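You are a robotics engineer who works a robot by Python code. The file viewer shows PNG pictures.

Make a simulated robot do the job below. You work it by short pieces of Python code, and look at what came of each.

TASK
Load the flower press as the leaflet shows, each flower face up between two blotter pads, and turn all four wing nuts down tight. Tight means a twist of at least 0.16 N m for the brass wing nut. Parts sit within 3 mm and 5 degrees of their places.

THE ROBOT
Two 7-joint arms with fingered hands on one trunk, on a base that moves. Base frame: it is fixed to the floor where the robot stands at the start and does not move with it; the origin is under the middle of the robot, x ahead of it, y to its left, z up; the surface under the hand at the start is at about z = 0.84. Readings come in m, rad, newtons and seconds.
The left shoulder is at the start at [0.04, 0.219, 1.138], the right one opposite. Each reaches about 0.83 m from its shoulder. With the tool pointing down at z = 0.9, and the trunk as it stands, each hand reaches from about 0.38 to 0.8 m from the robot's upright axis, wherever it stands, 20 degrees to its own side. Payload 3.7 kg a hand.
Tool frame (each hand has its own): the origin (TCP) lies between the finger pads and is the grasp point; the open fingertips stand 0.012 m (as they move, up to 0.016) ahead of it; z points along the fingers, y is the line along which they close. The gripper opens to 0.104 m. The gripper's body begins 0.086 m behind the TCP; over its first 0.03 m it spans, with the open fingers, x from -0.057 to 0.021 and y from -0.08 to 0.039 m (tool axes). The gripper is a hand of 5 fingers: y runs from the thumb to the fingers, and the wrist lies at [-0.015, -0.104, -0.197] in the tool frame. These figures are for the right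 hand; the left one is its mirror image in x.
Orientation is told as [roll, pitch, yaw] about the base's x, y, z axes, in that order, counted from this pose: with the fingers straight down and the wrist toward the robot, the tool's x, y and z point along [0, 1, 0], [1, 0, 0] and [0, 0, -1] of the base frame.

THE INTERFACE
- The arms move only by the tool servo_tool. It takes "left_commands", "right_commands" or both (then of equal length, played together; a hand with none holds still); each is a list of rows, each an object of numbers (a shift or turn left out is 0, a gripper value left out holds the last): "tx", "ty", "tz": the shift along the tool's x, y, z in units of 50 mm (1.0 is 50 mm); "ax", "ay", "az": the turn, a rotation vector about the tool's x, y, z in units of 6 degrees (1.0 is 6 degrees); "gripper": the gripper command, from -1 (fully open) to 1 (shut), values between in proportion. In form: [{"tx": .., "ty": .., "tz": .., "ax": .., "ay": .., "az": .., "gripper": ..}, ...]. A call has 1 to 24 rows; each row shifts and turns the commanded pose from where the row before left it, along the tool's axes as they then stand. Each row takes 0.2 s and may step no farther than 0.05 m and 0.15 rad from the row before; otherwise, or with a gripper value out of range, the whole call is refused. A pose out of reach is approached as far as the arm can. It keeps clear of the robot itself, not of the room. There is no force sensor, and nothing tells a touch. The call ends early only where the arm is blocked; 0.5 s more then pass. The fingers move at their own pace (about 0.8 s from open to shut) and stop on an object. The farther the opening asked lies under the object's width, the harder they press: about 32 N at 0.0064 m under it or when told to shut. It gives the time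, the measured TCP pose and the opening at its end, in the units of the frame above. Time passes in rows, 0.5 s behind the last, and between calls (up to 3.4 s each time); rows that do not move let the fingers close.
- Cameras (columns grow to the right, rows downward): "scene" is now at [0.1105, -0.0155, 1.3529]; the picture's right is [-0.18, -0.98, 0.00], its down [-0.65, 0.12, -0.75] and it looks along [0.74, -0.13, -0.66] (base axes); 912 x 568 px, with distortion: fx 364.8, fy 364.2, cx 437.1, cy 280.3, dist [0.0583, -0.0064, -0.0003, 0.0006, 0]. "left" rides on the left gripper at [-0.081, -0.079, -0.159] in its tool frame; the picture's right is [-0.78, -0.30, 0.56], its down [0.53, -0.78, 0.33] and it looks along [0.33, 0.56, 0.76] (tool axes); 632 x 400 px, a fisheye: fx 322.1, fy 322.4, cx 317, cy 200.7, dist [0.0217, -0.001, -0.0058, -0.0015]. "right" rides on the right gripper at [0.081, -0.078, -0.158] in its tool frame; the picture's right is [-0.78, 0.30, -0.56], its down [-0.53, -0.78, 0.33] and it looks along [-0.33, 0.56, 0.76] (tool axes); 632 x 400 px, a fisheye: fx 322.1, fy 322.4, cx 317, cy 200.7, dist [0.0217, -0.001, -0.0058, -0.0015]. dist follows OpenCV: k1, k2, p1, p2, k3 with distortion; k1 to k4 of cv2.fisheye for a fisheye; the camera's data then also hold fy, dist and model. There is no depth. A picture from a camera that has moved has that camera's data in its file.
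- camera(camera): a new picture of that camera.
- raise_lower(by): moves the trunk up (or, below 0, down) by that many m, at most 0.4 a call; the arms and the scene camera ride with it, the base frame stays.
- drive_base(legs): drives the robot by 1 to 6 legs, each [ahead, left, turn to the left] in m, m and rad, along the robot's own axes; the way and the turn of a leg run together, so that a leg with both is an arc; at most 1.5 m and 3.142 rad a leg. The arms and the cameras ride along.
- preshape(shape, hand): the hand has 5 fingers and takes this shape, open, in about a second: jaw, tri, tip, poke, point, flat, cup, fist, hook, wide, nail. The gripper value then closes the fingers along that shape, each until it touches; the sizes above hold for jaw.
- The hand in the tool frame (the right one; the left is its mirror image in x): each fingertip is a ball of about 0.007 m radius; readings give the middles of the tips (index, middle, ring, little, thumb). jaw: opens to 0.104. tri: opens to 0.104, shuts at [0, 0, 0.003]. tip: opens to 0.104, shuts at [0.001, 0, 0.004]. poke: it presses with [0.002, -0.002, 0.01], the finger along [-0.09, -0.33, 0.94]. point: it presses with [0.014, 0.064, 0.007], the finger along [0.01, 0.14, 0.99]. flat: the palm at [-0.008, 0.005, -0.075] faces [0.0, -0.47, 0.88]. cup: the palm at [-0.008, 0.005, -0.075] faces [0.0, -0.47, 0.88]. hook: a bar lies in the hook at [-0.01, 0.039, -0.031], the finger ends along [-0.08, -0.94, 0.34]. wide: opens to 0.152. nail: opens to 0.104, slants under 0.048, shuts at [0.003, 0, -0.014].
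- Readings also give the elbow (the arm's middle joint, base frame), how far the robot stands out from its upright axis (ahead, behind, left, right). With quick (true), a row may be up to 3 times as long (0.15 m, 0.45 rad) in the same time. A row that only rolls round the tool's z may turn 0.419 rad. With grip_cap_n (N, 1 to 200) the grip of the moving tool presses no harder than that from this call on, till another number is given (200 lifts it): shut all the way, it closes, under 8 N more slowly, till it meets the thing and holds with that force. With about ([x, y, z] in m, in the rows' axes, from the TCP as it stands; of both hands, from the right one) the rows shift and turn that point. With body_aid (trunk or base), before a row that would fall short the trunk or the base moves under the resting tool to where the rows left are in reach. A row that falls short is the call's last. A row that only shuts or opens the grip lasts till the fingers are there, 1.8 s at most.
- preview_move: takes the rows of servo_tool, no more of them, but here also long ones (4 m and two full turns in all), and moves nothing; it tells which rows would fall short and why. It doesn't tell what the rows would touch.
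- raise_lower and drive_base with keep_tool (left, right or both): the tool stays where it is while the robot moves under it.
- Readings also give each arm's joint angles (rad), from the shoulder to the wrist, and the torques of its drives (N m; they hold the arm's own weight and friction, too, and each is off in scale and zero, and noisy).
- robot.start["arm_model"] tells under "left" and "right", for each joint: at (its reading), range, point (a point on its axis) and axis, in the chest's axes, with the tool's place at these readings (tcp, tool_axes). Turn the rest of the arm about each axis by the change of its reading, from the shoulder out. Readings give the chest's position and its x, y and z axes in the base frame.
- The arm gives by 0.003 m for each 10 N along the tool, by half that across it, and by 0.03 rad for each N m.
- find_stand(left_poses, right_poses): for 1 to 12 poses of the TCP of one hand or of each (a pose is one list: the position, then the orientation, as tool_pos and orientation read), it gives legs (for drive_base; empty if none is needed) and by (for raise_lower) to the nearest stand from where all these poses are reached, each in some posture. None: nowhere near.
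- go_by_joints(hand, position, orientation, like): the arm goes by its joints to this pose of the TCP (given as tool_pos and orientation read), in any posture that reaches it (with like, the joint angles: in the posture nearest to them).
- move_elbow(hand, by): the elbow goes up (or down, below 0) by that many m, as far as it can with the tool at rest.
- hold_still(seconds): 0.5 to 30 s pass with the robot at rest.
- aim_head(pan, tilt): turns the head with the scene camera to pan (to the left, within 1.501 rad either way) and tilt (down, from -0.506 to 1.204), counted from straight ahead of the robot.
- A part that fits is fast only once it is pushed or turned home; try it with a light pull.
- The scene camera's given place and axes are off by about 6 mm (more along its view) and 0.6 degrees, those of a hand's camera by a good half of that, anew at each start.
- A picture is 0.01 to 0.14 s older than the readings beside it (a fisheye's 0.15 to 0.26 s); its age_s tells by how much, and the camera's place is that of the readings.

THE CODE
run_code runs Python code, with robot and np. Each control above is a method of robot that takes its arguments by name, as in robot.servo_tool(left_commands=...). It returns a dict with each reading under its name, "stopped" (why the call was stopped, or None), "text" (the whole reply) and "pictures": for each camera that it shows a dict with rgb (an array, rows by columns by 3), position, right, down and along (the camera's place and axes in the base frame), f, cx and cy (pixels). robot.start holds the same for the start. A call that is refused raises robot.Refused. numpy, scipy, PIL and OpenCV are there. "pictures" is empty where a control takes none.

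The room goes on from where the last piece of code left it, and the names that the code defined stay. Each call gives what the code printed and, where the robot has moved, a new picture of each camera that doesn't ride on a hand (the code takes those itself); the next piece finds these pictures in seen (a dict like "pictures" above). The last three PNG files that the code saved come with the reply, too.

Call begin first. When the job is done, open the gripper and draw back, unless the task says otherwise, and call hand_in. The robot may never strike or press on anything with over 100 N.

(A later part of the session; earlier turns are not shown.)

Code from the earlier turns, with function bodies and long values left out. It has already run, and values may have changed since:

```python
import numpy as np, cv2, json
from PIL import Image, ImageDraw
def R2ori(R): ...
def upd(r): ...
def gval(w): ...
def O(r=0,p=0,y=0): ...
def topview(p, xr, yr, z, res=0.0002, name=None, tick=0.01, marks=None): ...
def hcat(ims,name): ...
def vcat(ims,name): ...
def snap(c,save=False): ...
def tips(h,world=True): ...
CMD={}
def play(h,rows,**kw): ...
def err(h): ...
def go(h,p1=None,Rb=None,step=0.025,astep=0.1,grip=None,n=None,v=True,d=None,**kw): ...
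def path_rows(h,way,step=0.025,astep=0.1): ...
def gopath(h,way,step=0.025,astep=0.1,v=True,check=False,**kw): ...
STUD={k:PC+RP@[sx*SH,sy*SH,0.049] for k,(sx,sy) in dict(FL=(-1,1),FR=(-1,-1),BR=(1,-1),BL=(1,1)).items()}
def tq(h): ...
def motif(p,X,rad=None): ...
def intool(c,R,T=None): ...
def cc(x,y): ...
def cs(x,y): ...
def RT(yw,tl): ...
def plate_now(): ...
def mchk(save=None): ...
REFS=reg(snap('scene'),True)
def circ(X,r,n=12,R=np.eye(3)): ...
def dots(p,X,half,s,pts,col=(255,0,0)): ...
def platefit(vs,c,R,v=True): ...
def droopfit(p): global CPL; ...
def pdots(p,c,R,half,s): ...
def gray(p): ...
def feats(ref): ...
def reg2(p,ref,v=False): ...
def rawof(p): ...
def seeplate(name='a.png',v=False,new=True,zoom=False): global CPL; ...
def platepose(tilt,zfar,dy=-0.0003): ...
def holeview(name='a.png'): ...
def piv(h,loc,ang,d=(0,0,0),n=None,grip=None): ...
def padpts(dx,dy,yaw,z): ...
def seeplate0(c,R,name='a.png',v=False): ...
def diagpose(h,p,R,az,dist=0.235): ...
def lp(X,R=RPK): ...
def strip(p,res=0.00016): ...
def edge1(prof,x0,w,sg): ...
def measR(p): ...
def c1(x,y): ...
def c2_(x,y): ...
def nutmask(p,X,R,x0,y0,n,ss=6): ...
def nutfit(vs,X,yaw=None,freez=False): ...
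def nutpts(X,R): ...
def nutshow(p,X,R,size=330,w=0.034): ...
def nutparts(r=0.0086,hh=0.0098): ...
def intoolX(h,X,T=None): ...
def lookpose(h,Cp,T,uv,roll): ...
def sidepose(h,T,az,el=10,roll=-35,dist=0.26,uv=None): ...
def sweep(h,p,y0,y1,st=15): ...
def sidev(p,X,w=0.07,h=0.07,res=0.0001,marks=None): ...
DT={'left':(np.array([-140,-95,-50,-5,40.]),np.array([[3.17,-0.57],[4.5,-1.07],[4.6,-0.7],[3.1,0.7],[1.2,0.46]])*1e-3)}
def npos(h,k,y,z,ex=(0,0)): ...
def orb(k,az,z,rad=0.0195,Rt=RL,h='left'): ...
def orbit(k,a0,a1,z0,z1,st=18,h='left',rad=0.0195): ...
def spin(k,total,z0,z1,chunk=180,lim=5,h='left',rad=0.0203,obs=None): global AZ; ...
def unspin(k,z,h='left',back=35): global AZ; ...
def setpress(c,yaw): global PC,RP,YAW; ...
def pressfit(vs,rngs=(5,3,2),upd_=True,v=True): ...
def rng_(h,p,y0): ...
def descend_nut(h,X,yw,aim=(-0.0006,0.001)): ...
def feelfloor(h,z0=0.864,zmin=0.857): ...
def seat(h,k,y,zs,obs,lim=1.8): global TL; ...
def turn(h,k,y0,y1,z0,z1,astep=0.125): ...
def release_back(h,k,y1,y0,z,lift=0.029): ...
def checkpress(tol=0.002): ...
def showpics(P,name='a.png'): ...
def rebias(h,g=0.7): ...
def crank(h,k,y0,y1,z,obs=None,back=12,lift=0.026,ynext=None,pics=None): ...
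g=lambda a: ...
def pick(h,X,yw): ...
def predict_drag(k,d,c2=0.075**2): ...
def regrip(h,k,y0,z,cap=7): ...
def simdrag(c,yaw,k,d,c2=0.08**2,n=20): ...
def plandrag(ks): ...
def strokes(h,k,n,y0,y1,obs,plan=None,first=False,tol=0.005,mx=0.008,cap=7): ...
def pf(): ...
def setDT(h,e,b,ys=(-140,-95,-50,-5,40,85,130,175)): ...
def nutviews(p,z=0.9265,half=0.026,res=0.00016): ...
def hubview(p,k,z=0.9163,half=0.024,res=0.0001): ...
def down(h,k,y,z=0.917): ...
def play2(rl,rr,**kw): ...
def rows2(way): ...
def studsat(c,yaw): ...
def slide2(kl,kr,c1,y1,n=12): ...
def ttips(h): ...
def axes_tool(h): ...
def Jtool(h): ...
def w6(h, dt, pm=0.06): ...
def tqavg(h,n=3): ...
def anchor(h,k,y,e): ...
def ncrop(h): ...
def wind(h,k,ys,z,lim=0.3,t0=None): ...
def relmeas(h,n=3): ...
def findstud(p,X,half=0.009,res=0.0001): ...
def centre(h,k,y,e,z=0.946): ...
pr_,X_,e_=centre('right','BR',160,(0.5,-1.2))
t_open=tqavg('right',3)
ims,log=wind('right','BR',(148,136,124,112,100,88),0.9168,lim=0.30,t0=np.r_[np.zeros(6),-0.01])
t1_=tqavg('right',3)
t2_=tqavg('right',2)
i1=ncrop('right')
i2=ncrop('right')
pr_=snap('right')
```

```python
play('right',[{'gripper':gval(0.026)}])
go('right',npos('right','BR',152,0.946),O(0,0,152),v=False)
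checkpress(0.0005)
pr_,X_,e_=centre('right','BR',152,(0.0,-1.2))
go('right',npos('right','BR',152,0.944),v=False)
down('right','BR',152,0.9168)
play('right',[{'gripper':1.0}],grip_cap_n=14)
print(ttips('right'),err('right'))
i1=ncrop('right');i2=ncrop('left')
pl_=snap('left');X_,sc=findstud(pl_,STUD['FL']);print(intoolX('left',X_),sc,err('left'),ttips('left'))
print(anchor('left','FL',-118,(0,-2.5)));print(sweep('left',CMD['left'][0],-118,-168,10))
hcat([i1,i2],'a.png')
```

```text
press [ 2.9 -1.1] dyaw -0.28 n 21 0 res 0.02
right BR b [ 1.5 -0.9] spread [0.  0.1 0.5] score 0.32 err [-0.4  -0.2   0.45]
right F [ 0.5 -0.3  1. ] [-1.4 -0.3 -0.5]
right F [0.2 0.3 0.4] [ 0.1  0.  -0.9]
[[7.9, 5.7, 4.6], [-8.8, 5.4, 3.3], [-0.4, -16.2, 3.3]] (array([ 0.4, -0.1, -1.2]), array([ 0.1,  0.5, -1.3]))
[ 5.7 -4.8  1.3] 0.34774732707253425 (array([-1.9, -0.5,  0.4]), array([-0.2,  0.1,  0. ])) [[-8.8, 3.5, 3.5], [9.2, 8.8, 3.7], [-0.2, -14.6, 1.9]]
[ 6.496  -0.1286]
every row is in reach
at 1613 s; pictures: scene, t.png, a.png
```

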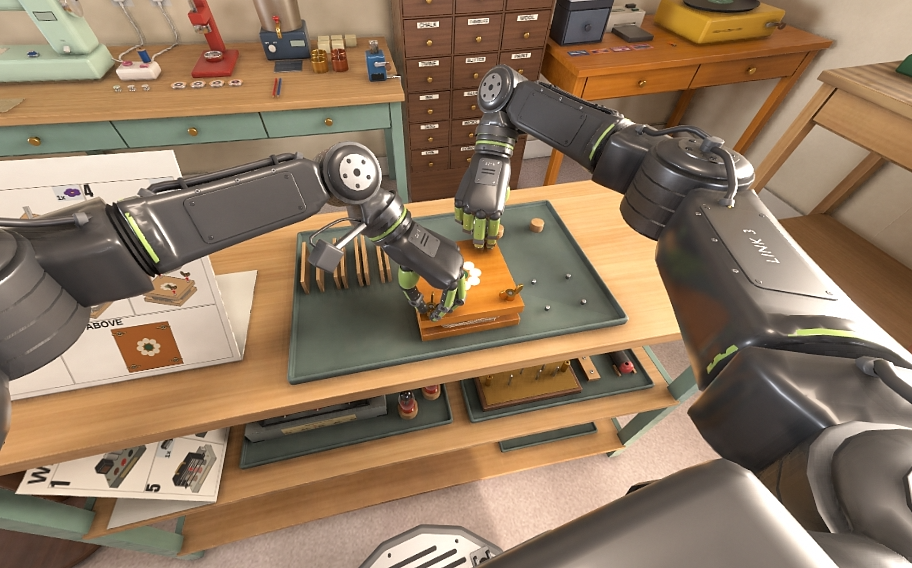

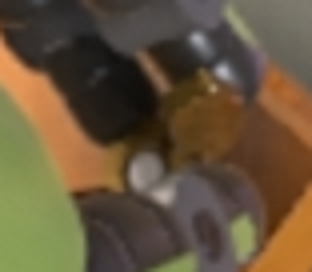

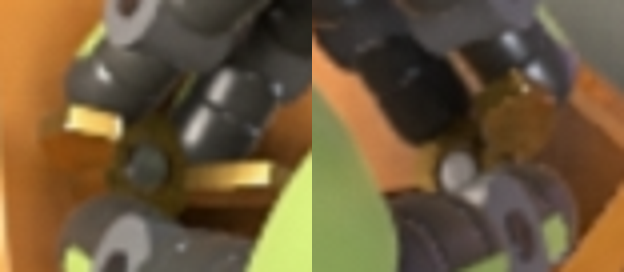

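```python
relmeas('left')
i1=ncrop('left')
go('left',d=(0,0,0.029),step=0.008)
pl_,X_,e_=centre('left','FL',-118,(-3,-1.5))
hcat([i1,hubview(pl_,'FL',0.9163),hubview(pl_,'FL',0.9255,0.03,0.00012)],'a.png');print(X_+e_*1e-3,STUD['FL'])
```

```text
closed t7 [-0.12 -0.13 -0.11]
open t7 [-0.09 -0.11 -0.12]
F [-0.8 -0.1 -0.5] M [0.002 0.001 0.056] twist give [-0.2  0.1  0. ] [-0.2  0.1 -0.1]
left cmd [0.4928 0.0659 0.9462] err [-0.3  0.3  0.8] [-0.2  0.1 -0. ] open 0.0249
left FL b [2.1 3.7] spread [1.2 1.3 0.4] score 0.46 err [-0.45  0.75  0.5 ]
[0.4979 0.065  0.9163] [0.5005 0.0679 0.9163]
at 1619 s; pictures: scene, t.png, a.png
```

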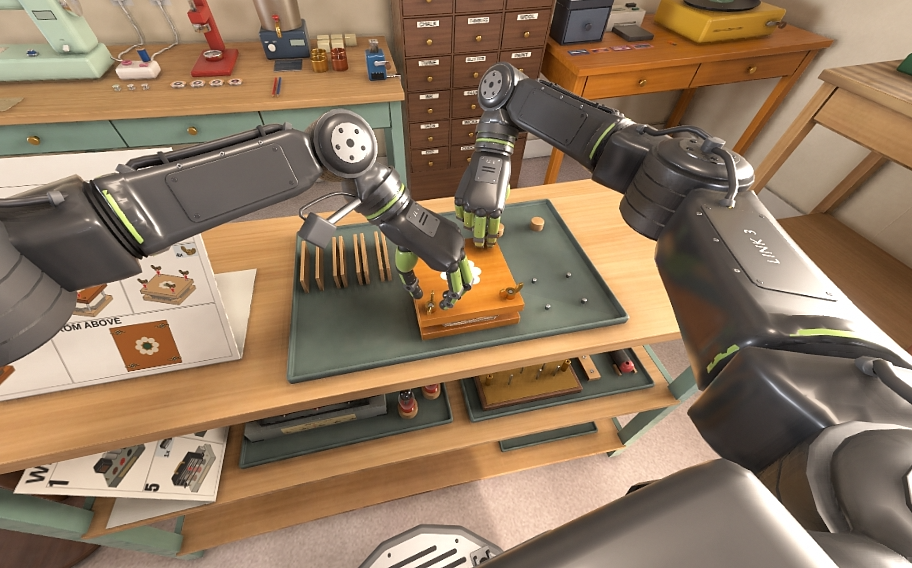

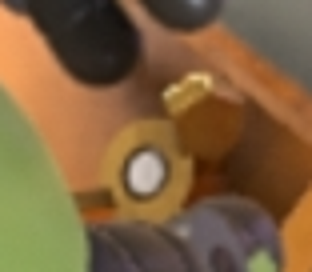

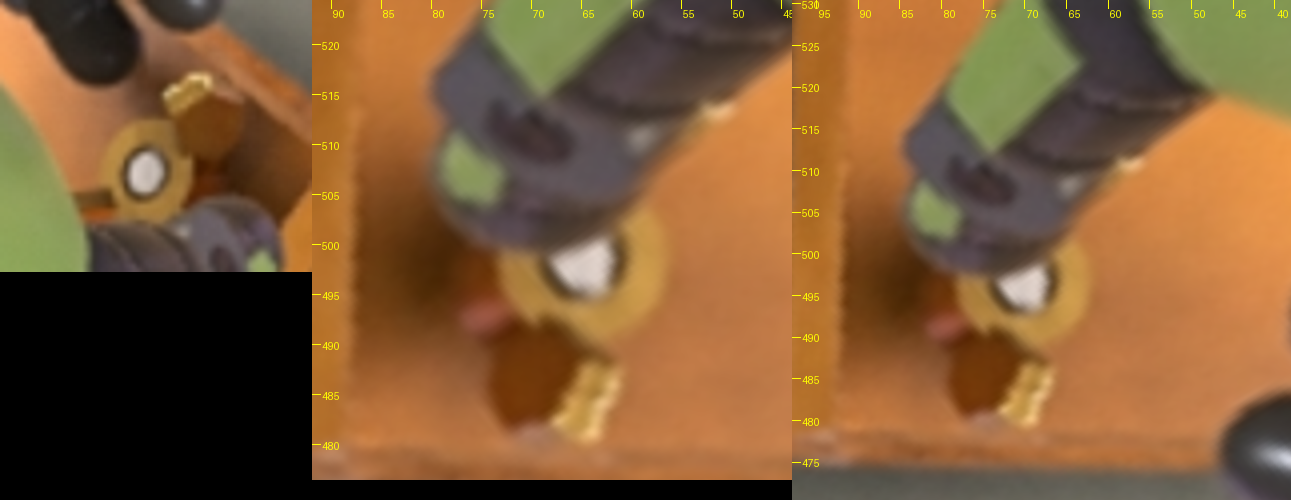

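```python
gopath('left',[(npos('left','FL',yy,0.949),O(0,0,yy)) for yy in np.linspace(-118,55,6)],astep=0.14,check=True)
pl_,X_,e_=centre('left','FL',55,(-2.5,-1.5))
go('left',npos('left','FL',55,0.944),v=False)
down('left','FL',55,0.9172)
pl_=snap('left');X_,sc=findstud(pl_,STUD['FL']);print(intoolX('left',X_),sc)
i1=ncrop('left')
tl_open=tqavg('left',2)
play('left',[{'gripper':1.0}],grip_cap_n=14);print(ttips('left'),err('left'),tq('left')[6],tl_open[:,6])
i2=ncrop('left');hcat([i1,i2],'a.png');print(sweep('left',CMD['left'][0],55,-125))
```

```text
left cmd [0.4967 0.0672 0.949 ] err [-1.   1.   0.3] [-0.4 -0.2  0.3] open 0.0249
left FL b [1.3 0.7] spread [0.5 0.  0.6] score 0.56 err [-0.45  0.3   1.3 ]
left F [-0.2  0.   0.8] [-0.8  0.6 -0.9]
left F [-0.2  0.1  1.7] [-2.4  0.9 -1. ]
[-5.6 -2.1 -0.1] 0.5663467947225435
[[-8.8, 12.0, 4.3], [9.4, 7.2, 0.9], [0.9, -13.4, 3.0]] (array([-1.9, -1.1, -0.3]), array([-0.2, -0. ,  0.2])) -0.06 [-0.08 -0.07]
every row is in reach
at 1632 s; pictures: scene, t.png, a.png
```

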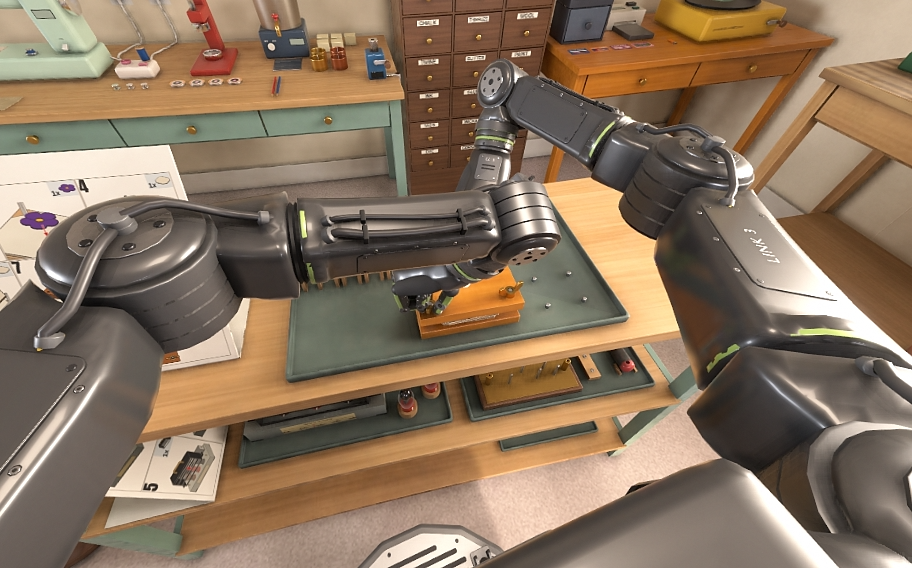

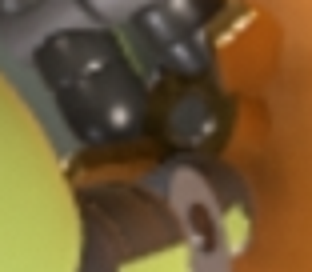

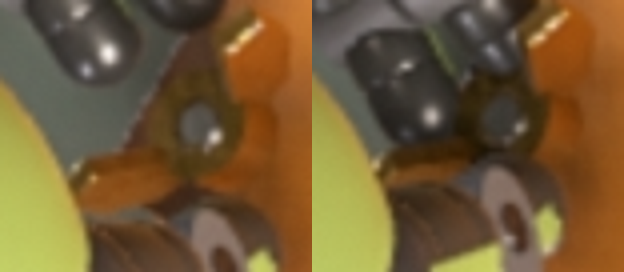

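```python
def Mw(h,t=None):
    J=Jtool(h);t=tq(h) if t is None else t
    return np.linalg.solve(J[4:7,3:],t[4:7])
def Uv(h):
    u=np.array([0.015 if h=='right' else -0.015,0.104,0.201]);return u/np.linalg.norm(u)
def Mz(h,t=None): return Mw(h,t)@Uv(h)/Uv(h)[2]
def wind(h,k,ys,z,m0,lim=0.3):
    ims=[]
    for y in ys:
        y0=np.degrees(R2ori(CMD[h][1]))[2]
        y0+=360*round((y-y0)/360)
        gopath(h,[(npos(h,k,yy,z),O(0,0,yy)) for yy in np.linspace(y0,y,3)[1:]],astep=0.1,v=False)
        m=Mw(h)-m0;upd(robot.hold_still(seconds=0.5));m2=Mw(h)-m0;mz=[x@Uv(h)/Uv(h)[2] for x in (m,m2)]
        print(y,'Mz',np.round(mz,2),'Mw',((m+m2)/2).round(2),err(h),ttips(h));ims.append(ncrop(h))
        T_=tips(h,False)
        if np.mean(mz)>lim or abs(T_[4,0])>0.0075: break
    return ims
ML0=Mw('left',tl_open.mean(0));print(ML0,Mz('left',tl_open.mean(0)))
ims=wind('left','FL',(40,25,10,-5,-20,-35),0.9172,ML0,lim=0.2)
hcat(ims,'a.png')
```

```text
[-0.4812  0.0977  0.0203] 0.10678977460165136
40 Mz [0.06 0.08] Mw [-0.68  0.08 -0.02] (array([-1.2, -0.5, -0.4]), array([-0.4, -0. , -0. ])) [[-9.7, 10.3, 3.8], [9.6, 8.1, -0.3], [-1.4, -12.8, 2.7]]
25 Mz [0.11 0.22] Mw [-0.21 -0.34  0.32] (array([-1.8,  1.1,  0.2]), array([0.1, 0.1, 0.7])) [[-9.1, 11.4, 4.2], [9.0, 6.8, 1.2], [-0.5, -12.0, 2.5]]
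10 Mz [0.36 0.28] Mw [-0.76 -0.77  0.66] (array([-1.8,  2.2, -0.7]), array([ 0. , -0.1,  0.4])) [[-7.8, 10.7, 4.8], [9.1, 6.7, 1.9], [-1.0, -13.2, 3.0]]
at 1637 s; pictures: scene, t.png, a.png
```

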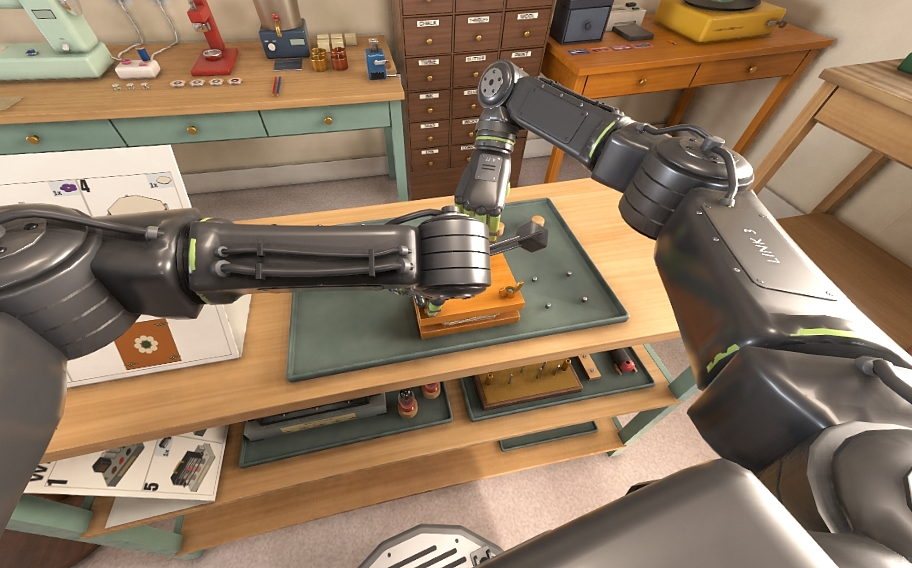

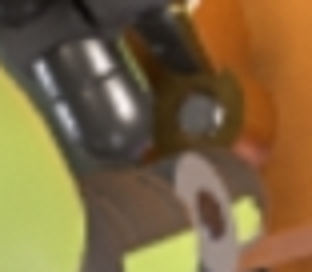

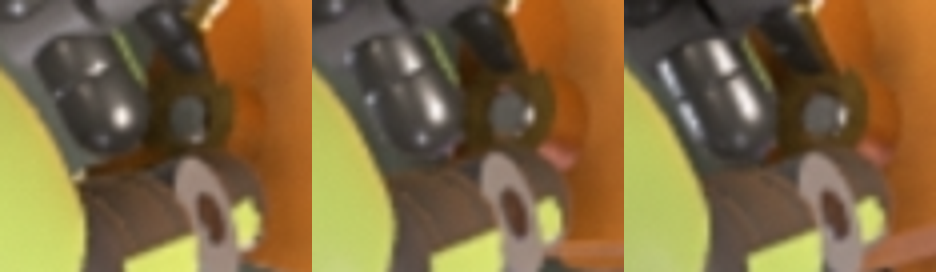

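```python
play('left',[{'gripper':1.0}],grip_cap_n=22)
ims=wind('left','FL',(2,-6,-14),0.9172,ML0,lim=0.42)
def relmeas(h,n=4,w=0.03):
    t1=tqavg(h,n);m1=np.array([Mz(h,t) for t in t1]);e1=err(h)
    play(h,[{'gripper':gval(w)}]);t2=tqavg(h,n);m2=np.array([Mz(h,t) for t in t2])
    W=w6(h,t1.mean(0)-t2.mean(0));print('Mz closed',m1.round(2),'open',m2.round(2),'diff %.2f'%(m1.mean()-m2.mean()));print('F',W[:3].round(1),'M',W[3:].round(3),e1,err(h),ttips(h));return W
relmeas('left')
ims.append(ncrop('left'));hcat(ims,'a.png')
```

```text
2 Mz [0.41 0.49] Mw [-0.91 -1.17  0.99] (array([-0.8,  3. ,  0. ]), array([-0.2, -0.2,  1. ])) [[-8.8, 11.6, 5.3], [10.1, 1.4, -2.0], [-1.7, -10.7, 2.2]]
Mz closed [0.59 0.61 0.6  0.63] open [0.17 0.14 0.15 0.13] diff 0.46
F [-4.9  4.  -0. ] M [0.001 0.017 0.448] (array([-0.6,  2.9,  0. ]), array([-0.2, -0.2,  1. ])) (array([-1.2,  1.5,  0.8]), array([-0.3, -0.2,  0.1])) [[-8.6, 22.4, 4.4], [8.5, 21.0, 3.9], [-0.4, -23.0, 2.3]]
at 1644 s; pictures: scene, t.png, a.png
```

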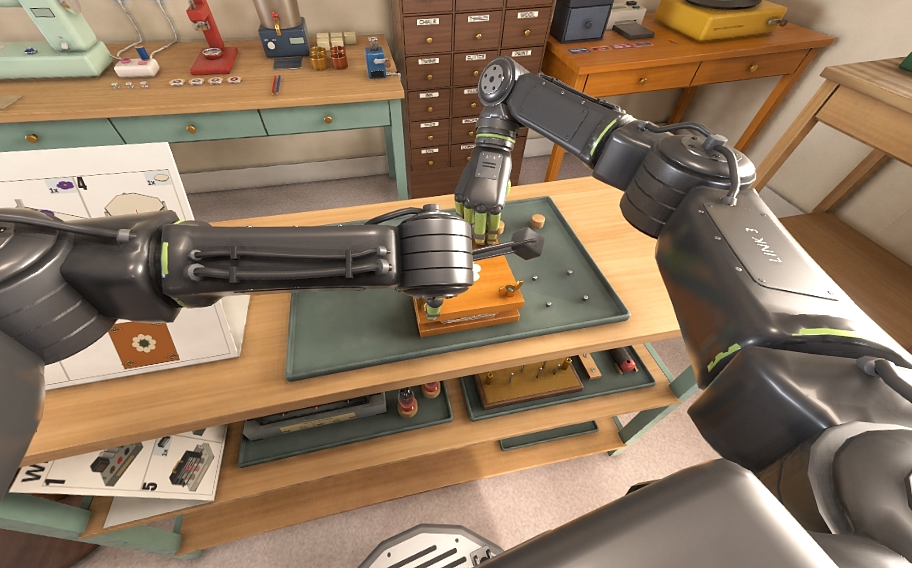

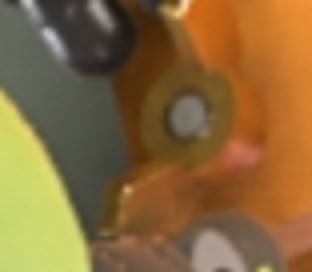

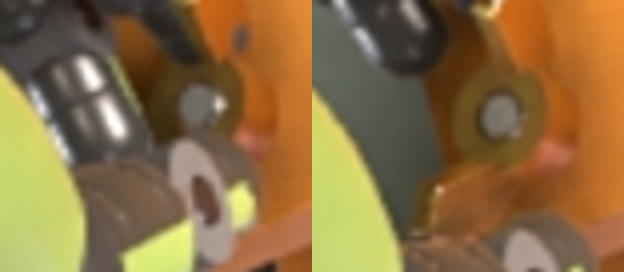

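```python
gopath('left',[(npos('left','FL',yy,0.9175),O(0,0,yy)) for yy in (15,28,40)],astep=0.1)
play('left',[{'gripper':gval(0.026)}])
i0=ncrop('left')
go('left',npos('left','FL',40,0.946),step=0.008)
pl_,X_,e_=centre('left','FL',40,(-1.5,-2))
hcat([i0,hubview(pl_,'FL',0.9255,0.03,0.00012)],'a.png');print(X_+e_*1e-3,STUD['FL'],ttips('right'),err('right'))
```

```text
left cmd [0.4987 0.0702 0.9175] err [-1.4  2.  -0.1] [-0.2  0.1  0.2] open 0.0314
left cmd [0.4987 0.0702 0.946 ] err [-0.6  2.3  0.6] [-0.2  0.1  0.1] open 0.0252
left FL b [-1.1 -0.4] spread [-0.1  0.4 -0.3] score 0.59 err [-1.15  0.3  -1.05]
[0.5004 0.0687 0.9163] [0.5005 0.0679 0.9163] [[9.2, 6.1, 4.1], [-8.8, 6.2, 4.6], [-0.3, -16.4, 1.0]] (array([-0.3,  0.8, -0.8]), array([ 0.4,  0.6, -1.3]))
at 1649 s; pictures: scene, t.png, a.png
```

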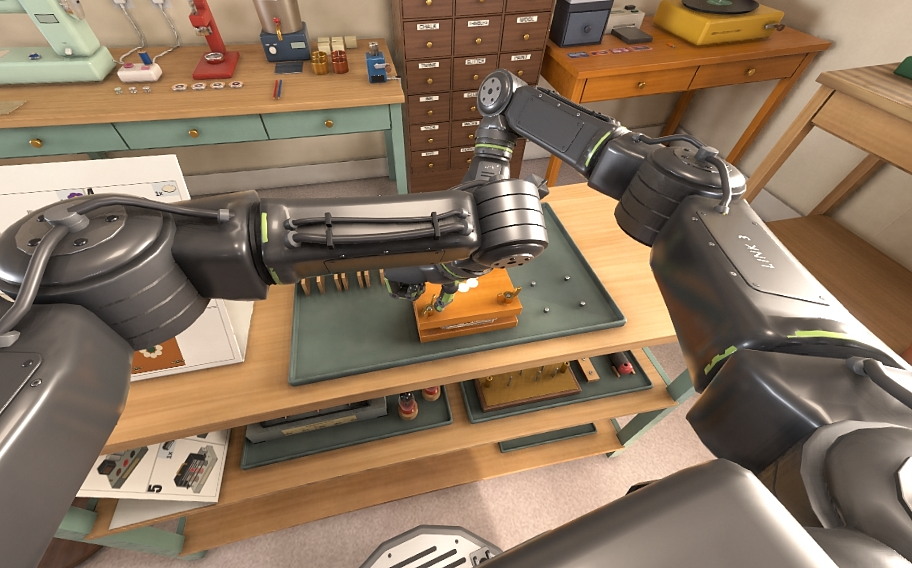

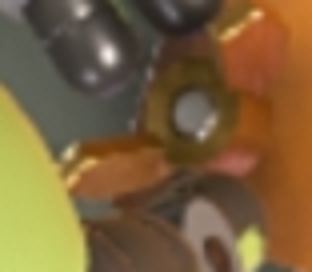

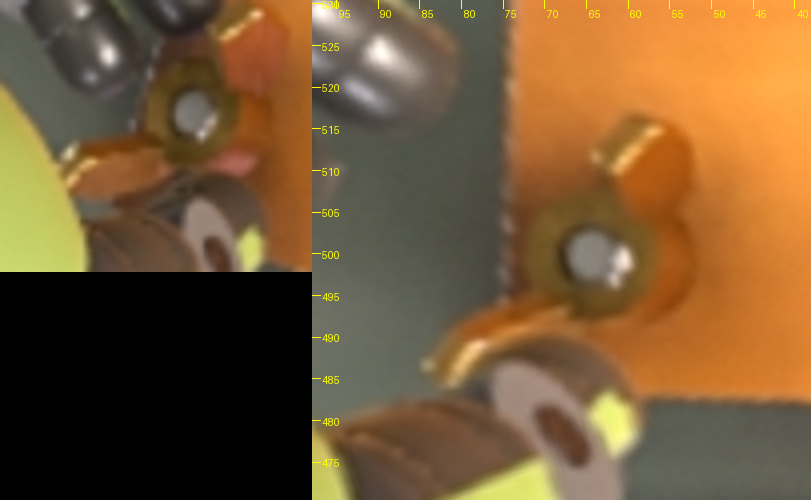

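```python
go('left',npos('left','FL',40,0.944),v=False)
down('left','FL',40,0.9172)
play('left',[{'gripper':1.0}],grip_cap_n=14);print(ttips('left'),err('left'));i0=ncrop('left')
play('right',[{'gripper':gval(0.026)}])
go('right',d=(0,0,0.033),step=0.008)
pr_=snap('right');i1=hubview(pr_,'BR',0.9255,0.03,0.00012)
setDT('right',(-3.5,-1.5),(1,0),ys=tuple(range(-185,190,15)))
way=[(npos('right','BL',146,0.95)+[0.01,-0.05,0],O(0,0,148))]
gopath('right',way,check=True)
pr_=snap('right');pl_=snap('left')
hcat([i0,i1,hubview(pr_,'BL',0.9255,0.03,0.00012)],'a.png')
vcat([Image.fromarray(pr_['rgb']),Image.fromarray(pl_['rgb'])],'b.png')
print(robot.preview_move(right_commands=path_rows('right',[(npos('right','BL',146,0.95),O(0,0,146)),(npos('right','BL',146,0.917),O(0,0,146))]+[(npos('right','BL',y,0.917),O(0,0,y)) for y in (120,90,60)],0.3,0.5))['text'][:300])
```

```text
left F [0.2 0.4 0. ] [-0.2  0.9  0.3]
left F [-0.2 -0.   0.3] [-1.7  0.3 -0.4]
[[-9.9, 5.7, 4.8], [8.8, 5.5, 2.8], [0.5, -17.2, 2.7]] (array([-1.1, -0. , -0.4]), array([-0.2,  0.1,  0.2]))
right cmd [ 0.6186 -0.0575  0.9498] err [ 0.1  0.3 -1.9] [ 0.1  0.6 -1.2] open 0.0263
right cmd [0.63   0.0128 0.95  ] err [ 2.3 -1.5  0.6] [ 0.3  0.5 -1.3] open 0.0263
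every row is in reach
right fingertips at the last pose, as now bent (base frame): [[0.75, 0.046, 0.912], [0.763, 0.033, 0.912], [0.755, 0.002, 0.971], [0.762, -0.006, 0.978], [0.727, 0.011, 0.913]]
at 1658 s; pictures: scene, t.png, a.png, b.png
```

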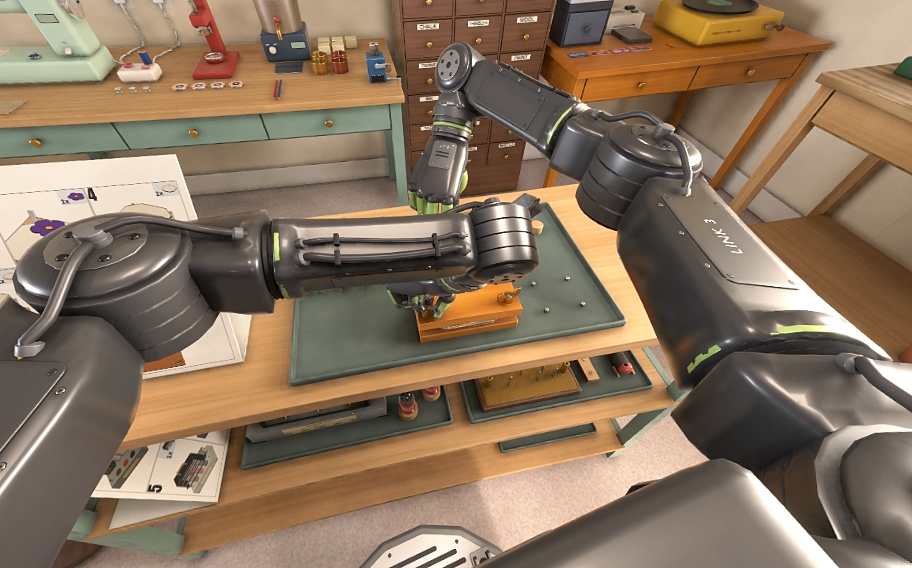

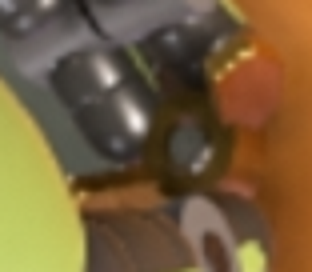

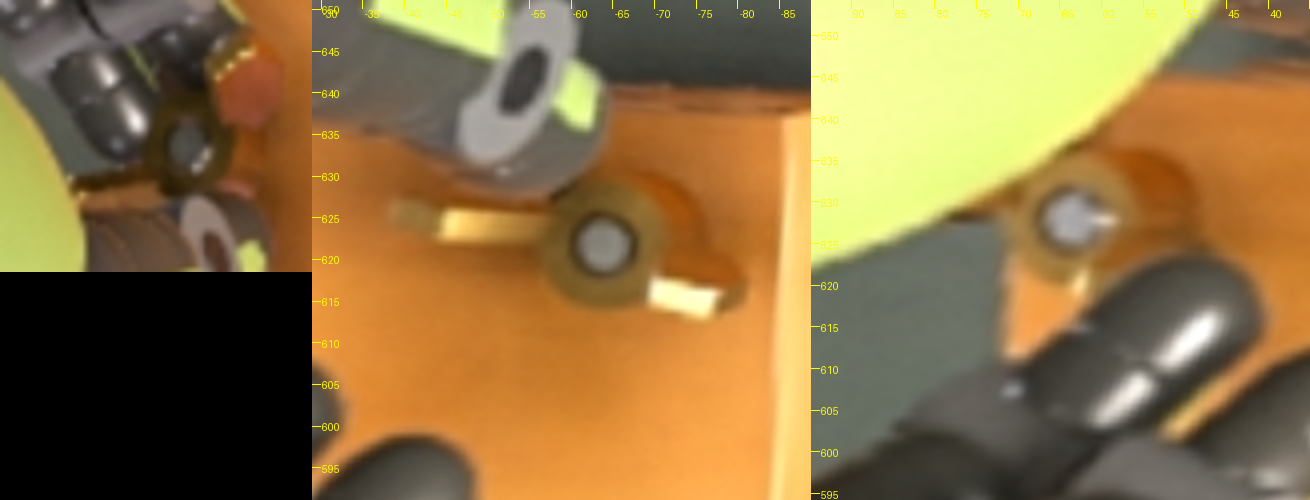

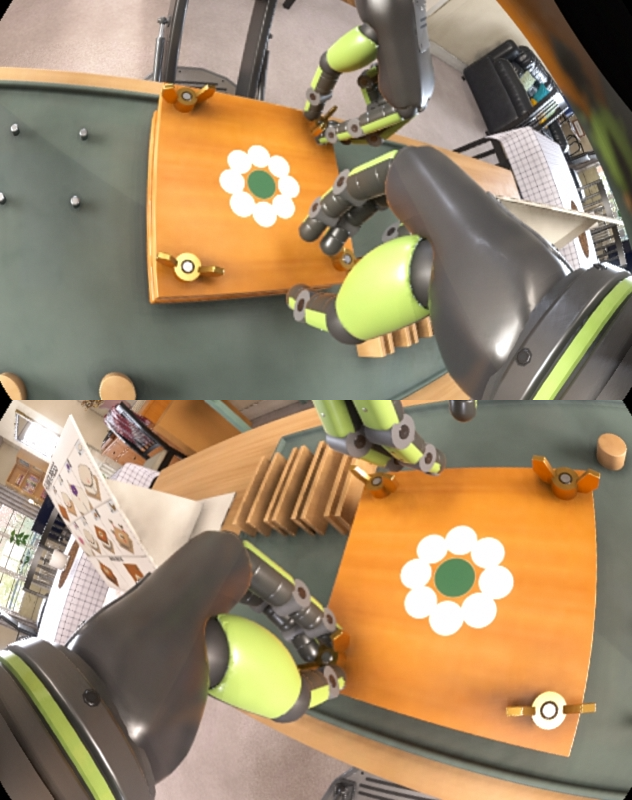

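```python
gopath('right',[(npos('right','BL',146,0.947),O(0,0,146))],check=True)
pr_,X_,e_=centre('right','BL',146,(-3.5,-1.5))
pl_=snap('left')
hcat([hubview(pr_,'BL',0.9255,0.03,0.00012),hubview(pl_,'BL',0.9255,0.03,0.00012),hubview(pl_,'FR',0.9255,0.03,0.00012)],'a.png');print(X_+e_*1e-3,STUD['BL'])
```

```text
right cmd [0.62   0.0628 0.947 ] err [0.6 1.  1.7] [ 0.4  0.9 -1.4] open 0.0263
right BL b [1.5 1.1] spread [-0.9  2.9  0.6] score 0.63 err [1.95 2.1  2.1 ]
[0.6247 0.0659 0.9163] [0.6242 0.0649 0.9163]
at 1660 s; pictures: scene, a.png
```

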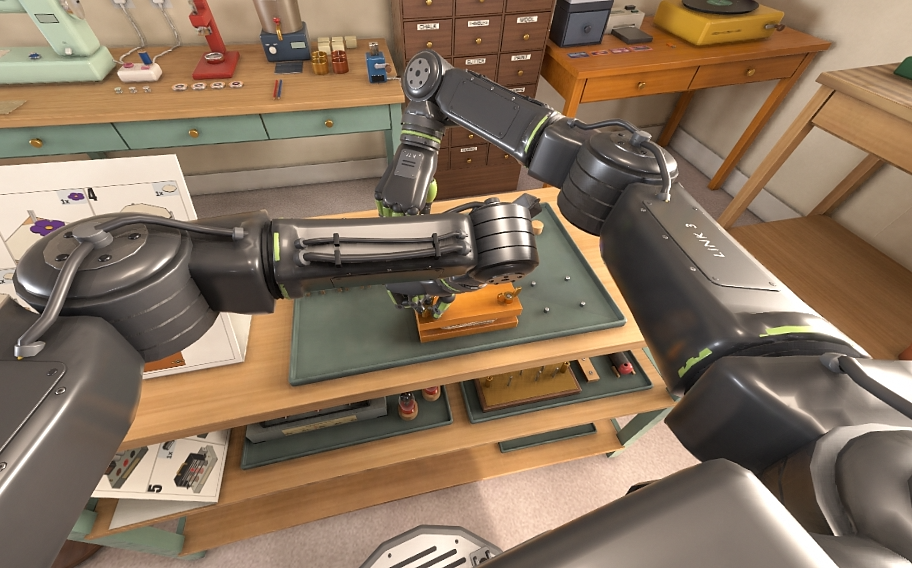

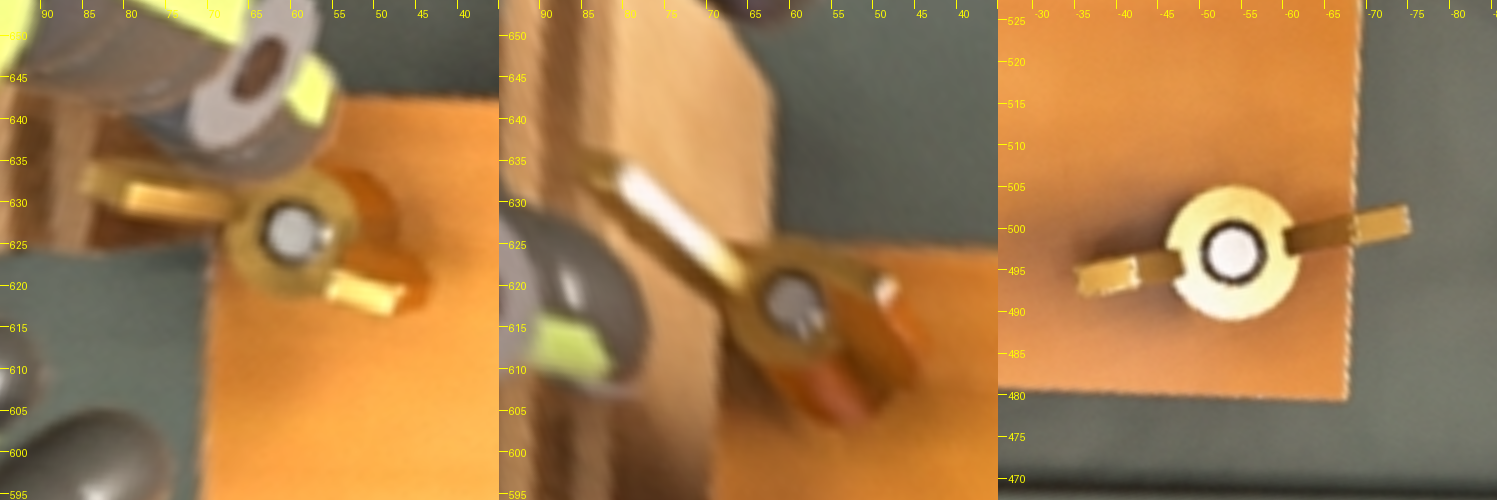

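```python
def tighten(h,k,y,z,n=9,st=11,lim=0.4,cap=22,etarget=(-3.5,-1.5)):
    go(h,npos(h,k,y,0.944),O(0,0,y),v=False)
    down(h,k,y,z)
    p=snap(h);X,sc=findstud(p,STUD[k]);e=intoolX(h,X);print('hub in tool',e,round(sc,2))
    d=np.array(e[:2])-etarget
    if sc>0.3 and 1.5<np.linalg.norm(d)<6:
        dw=(O(0,0,y)@np.r_[d*0.7e-3,0])[:2];Y_,D_=DT[h];DT[h]=(Y_,D_-dw);go(h,npos(h,k,y,z),v=False)
        p=snap(h);X,sc=findstud(p,STUD[k]);print('hub in tool',intoolX(h,X),round(sc,2))
    i0=ncrop(h);m0=Mw(h,tqavg(h,3).mean(0))
    play(h,[{'gripper':1.0}],grip_cap_n=cap);print(ttips(h),err(h))
    ims=[i0]+wind(h,k,[y-st*(i+1) for i in range(n)],z,m0,lim=lim)
    return ims,m0
ims,MR0=tighten('right','BL',146,0.9168,n=7)
hcat(ims[-6:],'a.png')
```

```text
right F [-0.5 -0.2  0.4] [2.1 1.2 0. ]
right F [-0.4 -0.   0.4] [1.3 0.7 2.4]
hub in tool [-2.  -2.3  2.9] 0.61
hub in tool [-3.3 -1.4  2.9] 0.6
[[7.5, 3.3, 2.9], [-10.4, 11.1, 4.7], [1.8, -12.0, 2.6]] (array([1.5, 1.3, 0.4]), array([ 0.2,  0.9, -1.3]))
135 Mz [0.08 0.04] Mw [-0.13 -0.18  0.16] (array([1.6, 0.7, 0.4]), array([ 0.4,  0.5, -1. ])) [[8.1, 3.4, 1.7], [-9.3, 12.5, 5.4], [-0.6, -12.0, 1.8]]
124 Mz [0.25 0.23] Mw [-0.22 -1.39  0.97] (array([ 0.3, -0.3, -0.3]), array([-0.2,  1. , -0.5])) [[7.1, 0.4, 1.4], [-14.5, 11.1, 3.6], [-1.8, -9.5, 2.2]]
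113 Mz [-0.01  0.09] Mw [-0.36 -0.74  0.45] (array([ 1.2, -0.2,  1.9]), array([ 0.3,  0.5, -1. ])) [[6.9, -0.5, 1.4], [-5.6, 12.9, 3.7], [-3.1, -9.6, 2.3]]
102 Mz [0.14 0.25] Mw [-0.58 -0.67  0.59] (array([ 1. , -0.7,  0.6]), array([ 0.3,  0.7, -0.8])) [[8.2, 1.9, 3.7], [-8.3, 12.3, 3.9], [-4.5, -8.9, 0.9]]
91 Mz [0.21 0.14] Mw [-0.74 -0.44  0.46] (array([-0.3,  0.1, -0.2]), array([ 0.1,  0.7, -0.8])) [[5.7, -8.0, -1.7], [-7.3, 10.4, 5.3], [-7.9, -8.5, 0.8]]
at 1674 s; pictures: scene, t.png, a.png
```

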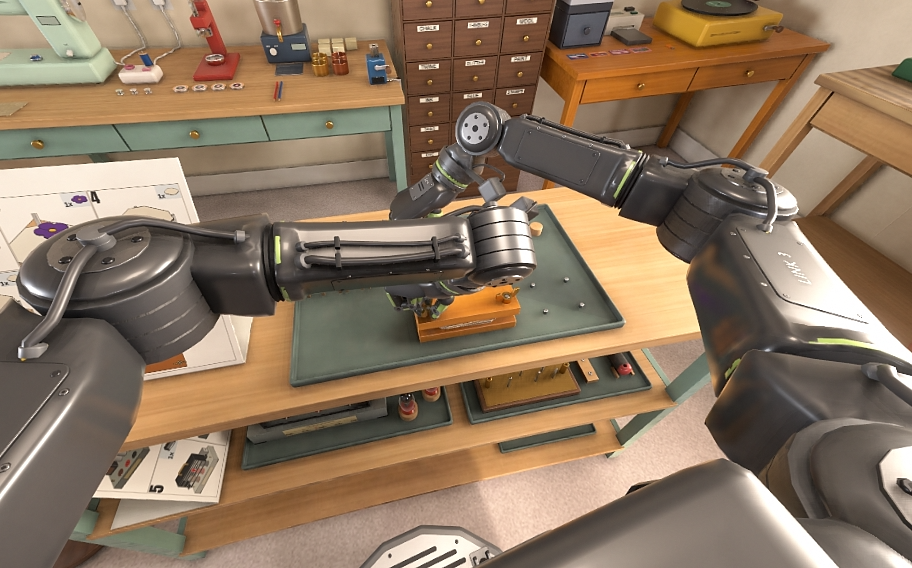

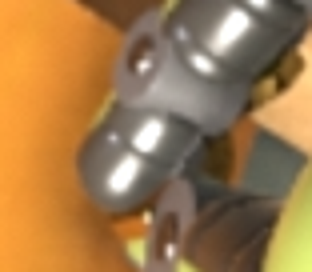

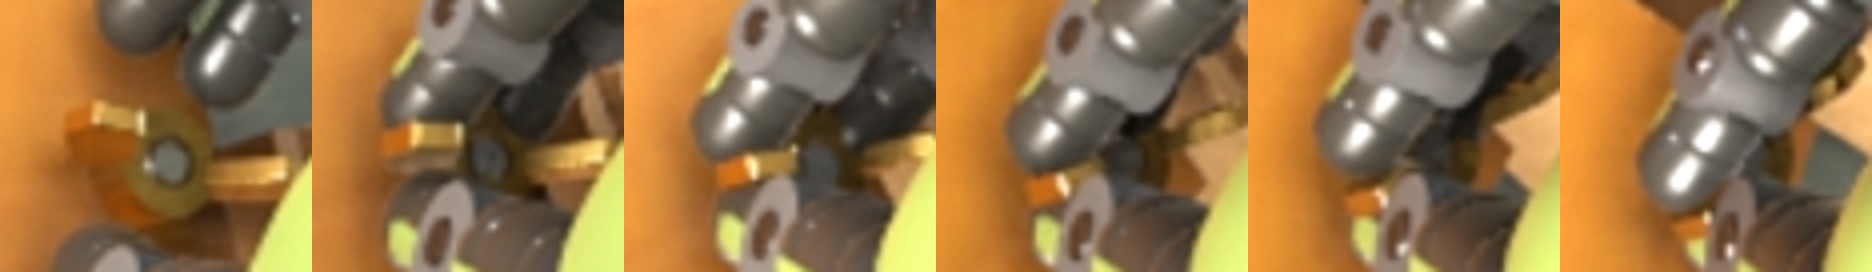

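```python
relmeas('right',3)
i0=ncrop('right')
gopath('right',[(npos('right','BL',yy,0.9172),O(0,0,yy)) for yy in (105,120,135,146)],astep=0.1)
play('right',[{'gripper':gval(0.026)}])
pr_=snap('right');pl_=snap('left')
X_,sc=findstud(pr_,STUD['BL']);print(X_,intoolX('right',X_),sc,err('right'))
hcat([i0,hubview(pr_,'BL',0.9255,0.03,0.00012),sidev(pl_,STUD['BL'],0.07,0.05,0.00012)],'a.png')
pressfit([pl_],upd_=False)
```

```text
Mz closed [0.07 0.1  0.07] open [-0.02 -0.04 -0.09] diff 0.13
F [-3.5  3.1  1.2] M [-0.014 -0.022  0.139] (array([2.2, 0.2, 0.4]), array([ 0.2,  0.6, -1.1])) (array([3.1, 1.1, 0. ]), array([ 0.1,  0.5, -1. ])) [[8.3, 21.2, 3.7], [-8.4, 24.0, 4.8], [0.5, -22.8, 3.0]]
right cmd [0.6194 0.0605 0.9172] err [ 1.7  1.5 -1.2] [ 0.1  0.6 -1.3] open 0.0306
[0.6266 0.0694 0.9163] [-9.3 -0.3 -0.4] 0.5658709605931185 (array([ 1.5,  1.5, -1.3]), array([ 0.2,  0.7, -1.3]))
press [6.1 0.2] dyaw -0.73 n 52 1 res 0.18
at 1683 s; pictures: scene, t.png, a.png
```

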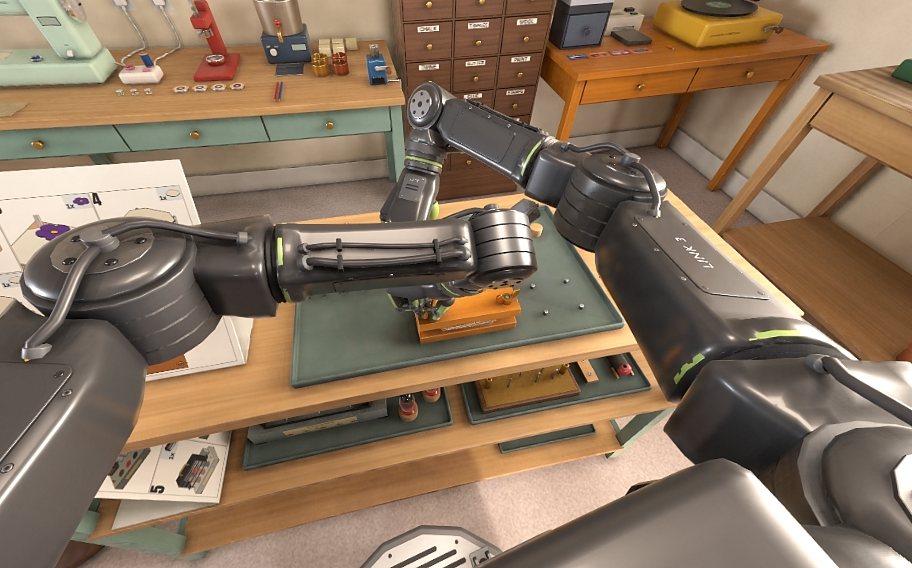

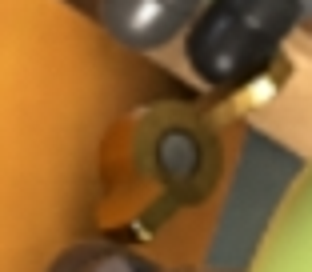

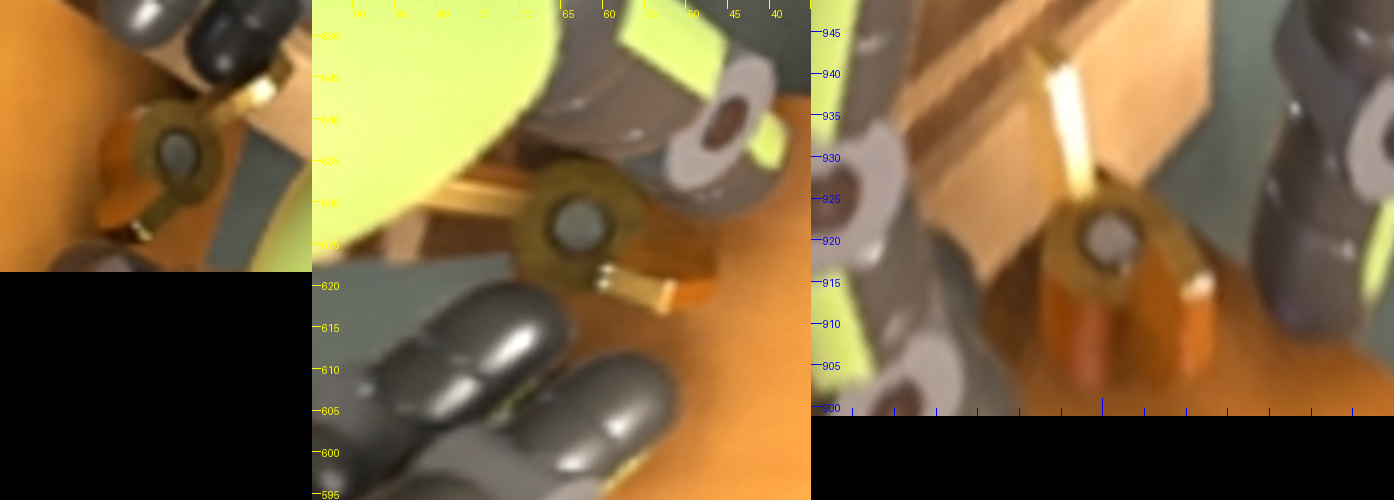

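```python
def centre_low(h,k,y,z,et,n=2):
    for i in range(n):
        p=snap(h);X,sc=findstud(p,STUD[k]);e=intoolX(h,X);print('hub in tool',e,round(sc,2),err(h)[0])
        d=np.array(e[:2])-et
        if np.linalg.norm(d)<1.0 and abs(e[2])<1.0: break
        pn=CMD[h][0]+O(0,0,y)@np.r_[d*0.9e-3,0];pn[2]=np.clip(pn[2]-0.6e-3*e[2],0.9148,0.9185)
        go(h,pn,step=0.003,v=False)
    p=snap(h);X,sc=findstud(p,STUD[k]);e=intoolX(h,X);print('hub in tool',e,round(sc,2),err(h)[0],CMD[h][0])
    anchor(h,k,y,et);return CMD[h][0][2]
pressfit([pl_])
z_=centre_low('right','BL',146,0.9168,(0.8,-1.2))
i0=ncrop('right');MR0=Mw('right',tqavg('right',3).mean(0))
play('right',[{'gripper':1.0}],grip_cap_n=24);print(ttips('right'),err('right'))
ims=[i0]+wind('right','BL',(135,124,114,106),z_,MR0,lim=0.4)
hcat(ims,'a.png')
```

```text
press [6.1 0.2] dyaw -0.73 n 52 1 res 0.18
hub in tool [-7.  -2.1 -0.5] 0.61 [ 1.5  1.5 -1.3]
hub in tool [-0.7  2.7 -0.7] 0.62 [ 3.3  0.2 -1.9]
hub in tool [0.1 0.7 0. ] 0.63 [ 3.   0.6 -1.6] [0.6219 0.069  0.9179]
[[9.0, 11.7, 4.3], [-8.5, 11.3, 3.9], [-0.5, -22.0, 3.2]] (array([ 2.8,  1. , -1.6]), array([ 0.2,  0.7, -1.3]))
135 Mz [0.05 0.17] Mw [ 0.69 -0.73  0.43] (array([ 2.2,  0.6, -1. ]), array([ 0.2,  1. , -0.8])) [[9.7, 3.2, 3.5], [-8.5, 7.5, 4.1], [-0.8, -15.8, 1.8]]
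124 Mz [0.2  0.15] Mw [ 0.46 -0.44  0.37] (array([ 2.5, -1.1, -0.9]), array([ 0.4,  0.7, -0.6])) [[9.7, 0.7, 2.8], [-7.9, 6.4, 4.0], [-3.6, -15.4, 1.4]]
114 Mz [0.27 0.38] Mw [ 0.08 -1.06  0.87] (array([ 1.4, -1.2, -1.5]), array([ 0.1,  0.8, -0.4])) [[7.2, 0.3, 1.9], [-7.9, 7.1, 4.3], [0.6, -16.7, 2.0]]
106 Mz [0.48 0.45] Mw [-0.16 -1.3   1.15] (array([ 0.5, -0.3, -0.3]), array([ 0. ,  1. , -0.3])) [[8.2, 0.5, 1.7], [-7.7, 9.4, 4.8], [-2.8, -16.2, 2.0]]
at 1692 s; pictures: scene, t.png, a.png
```

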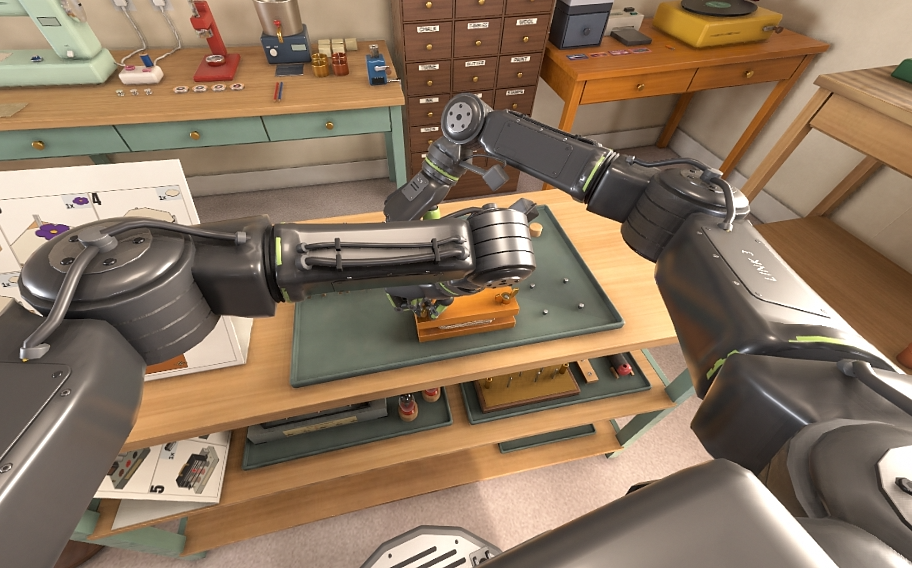

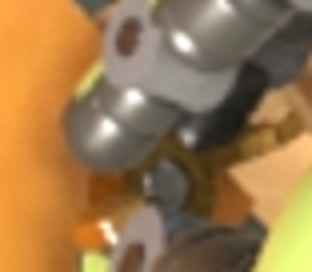

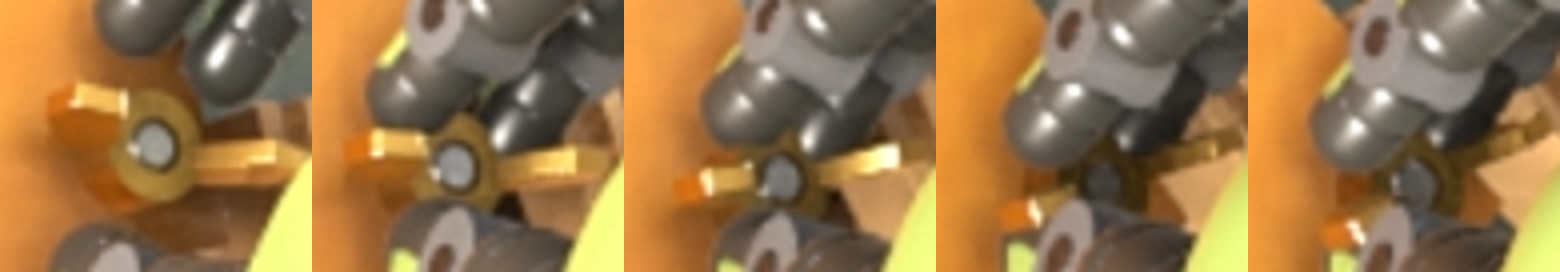

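```python
relmeas('right',4)
i0=ncrop('right')
gopath('right',[(npos('right','BL',yy,z_),O(0,0,yy)) for yy in (120,133,144)],astep=0.1)
play('right',[{'gripper':gval(0.026)}])
go('right',d=(0,0,0.03),step=0.008)
pr_=snap('right');pl_=snap('left')
pressfit([pl_])
hcat([i0,hubview(pr_,'BL',0.9255,0.03,0.00012),hubview(pl_,'BL',0.9255,0.03,0.00012),hubview(pl_,'FR',0.9255,0.03,0.00012)],'a.png')
```

```text
Mz closed [0.39 0.41 0.46 0.47] open [-0.06 -0.08 -0.13 -0.11] diff 0.52
F [-7.   2.8  0.9] M [0.064 0.001 0.505] (array([ 0.5, -0.4, -0.2]), array([ 0.1,  0.8, -0.2])) (array([ 1.3,  0.7, -2.4]), array([ 0.1,  0.7, -1.1])) [[7.5, 22.2, 4.4], [-9.2, 22.3, 4.0], [-0.3, -23.6, 3.0]]
right cmd [0.6219 0.069  0.9179] err [ 2.6  0.4 -2.2] [ 0.3  0.5 -0.9] open 0.0298
right cmd [0.6219 0.069  0.9479] err [ 3.7  0.6 -1.5] [ 0.3  0.5 -1. ] open 0.0264
press [6.8 1.5] dyaw 0.67 n 60 1 res 0.26
at 1701 s; pictures: scene, t.png, a.png
```

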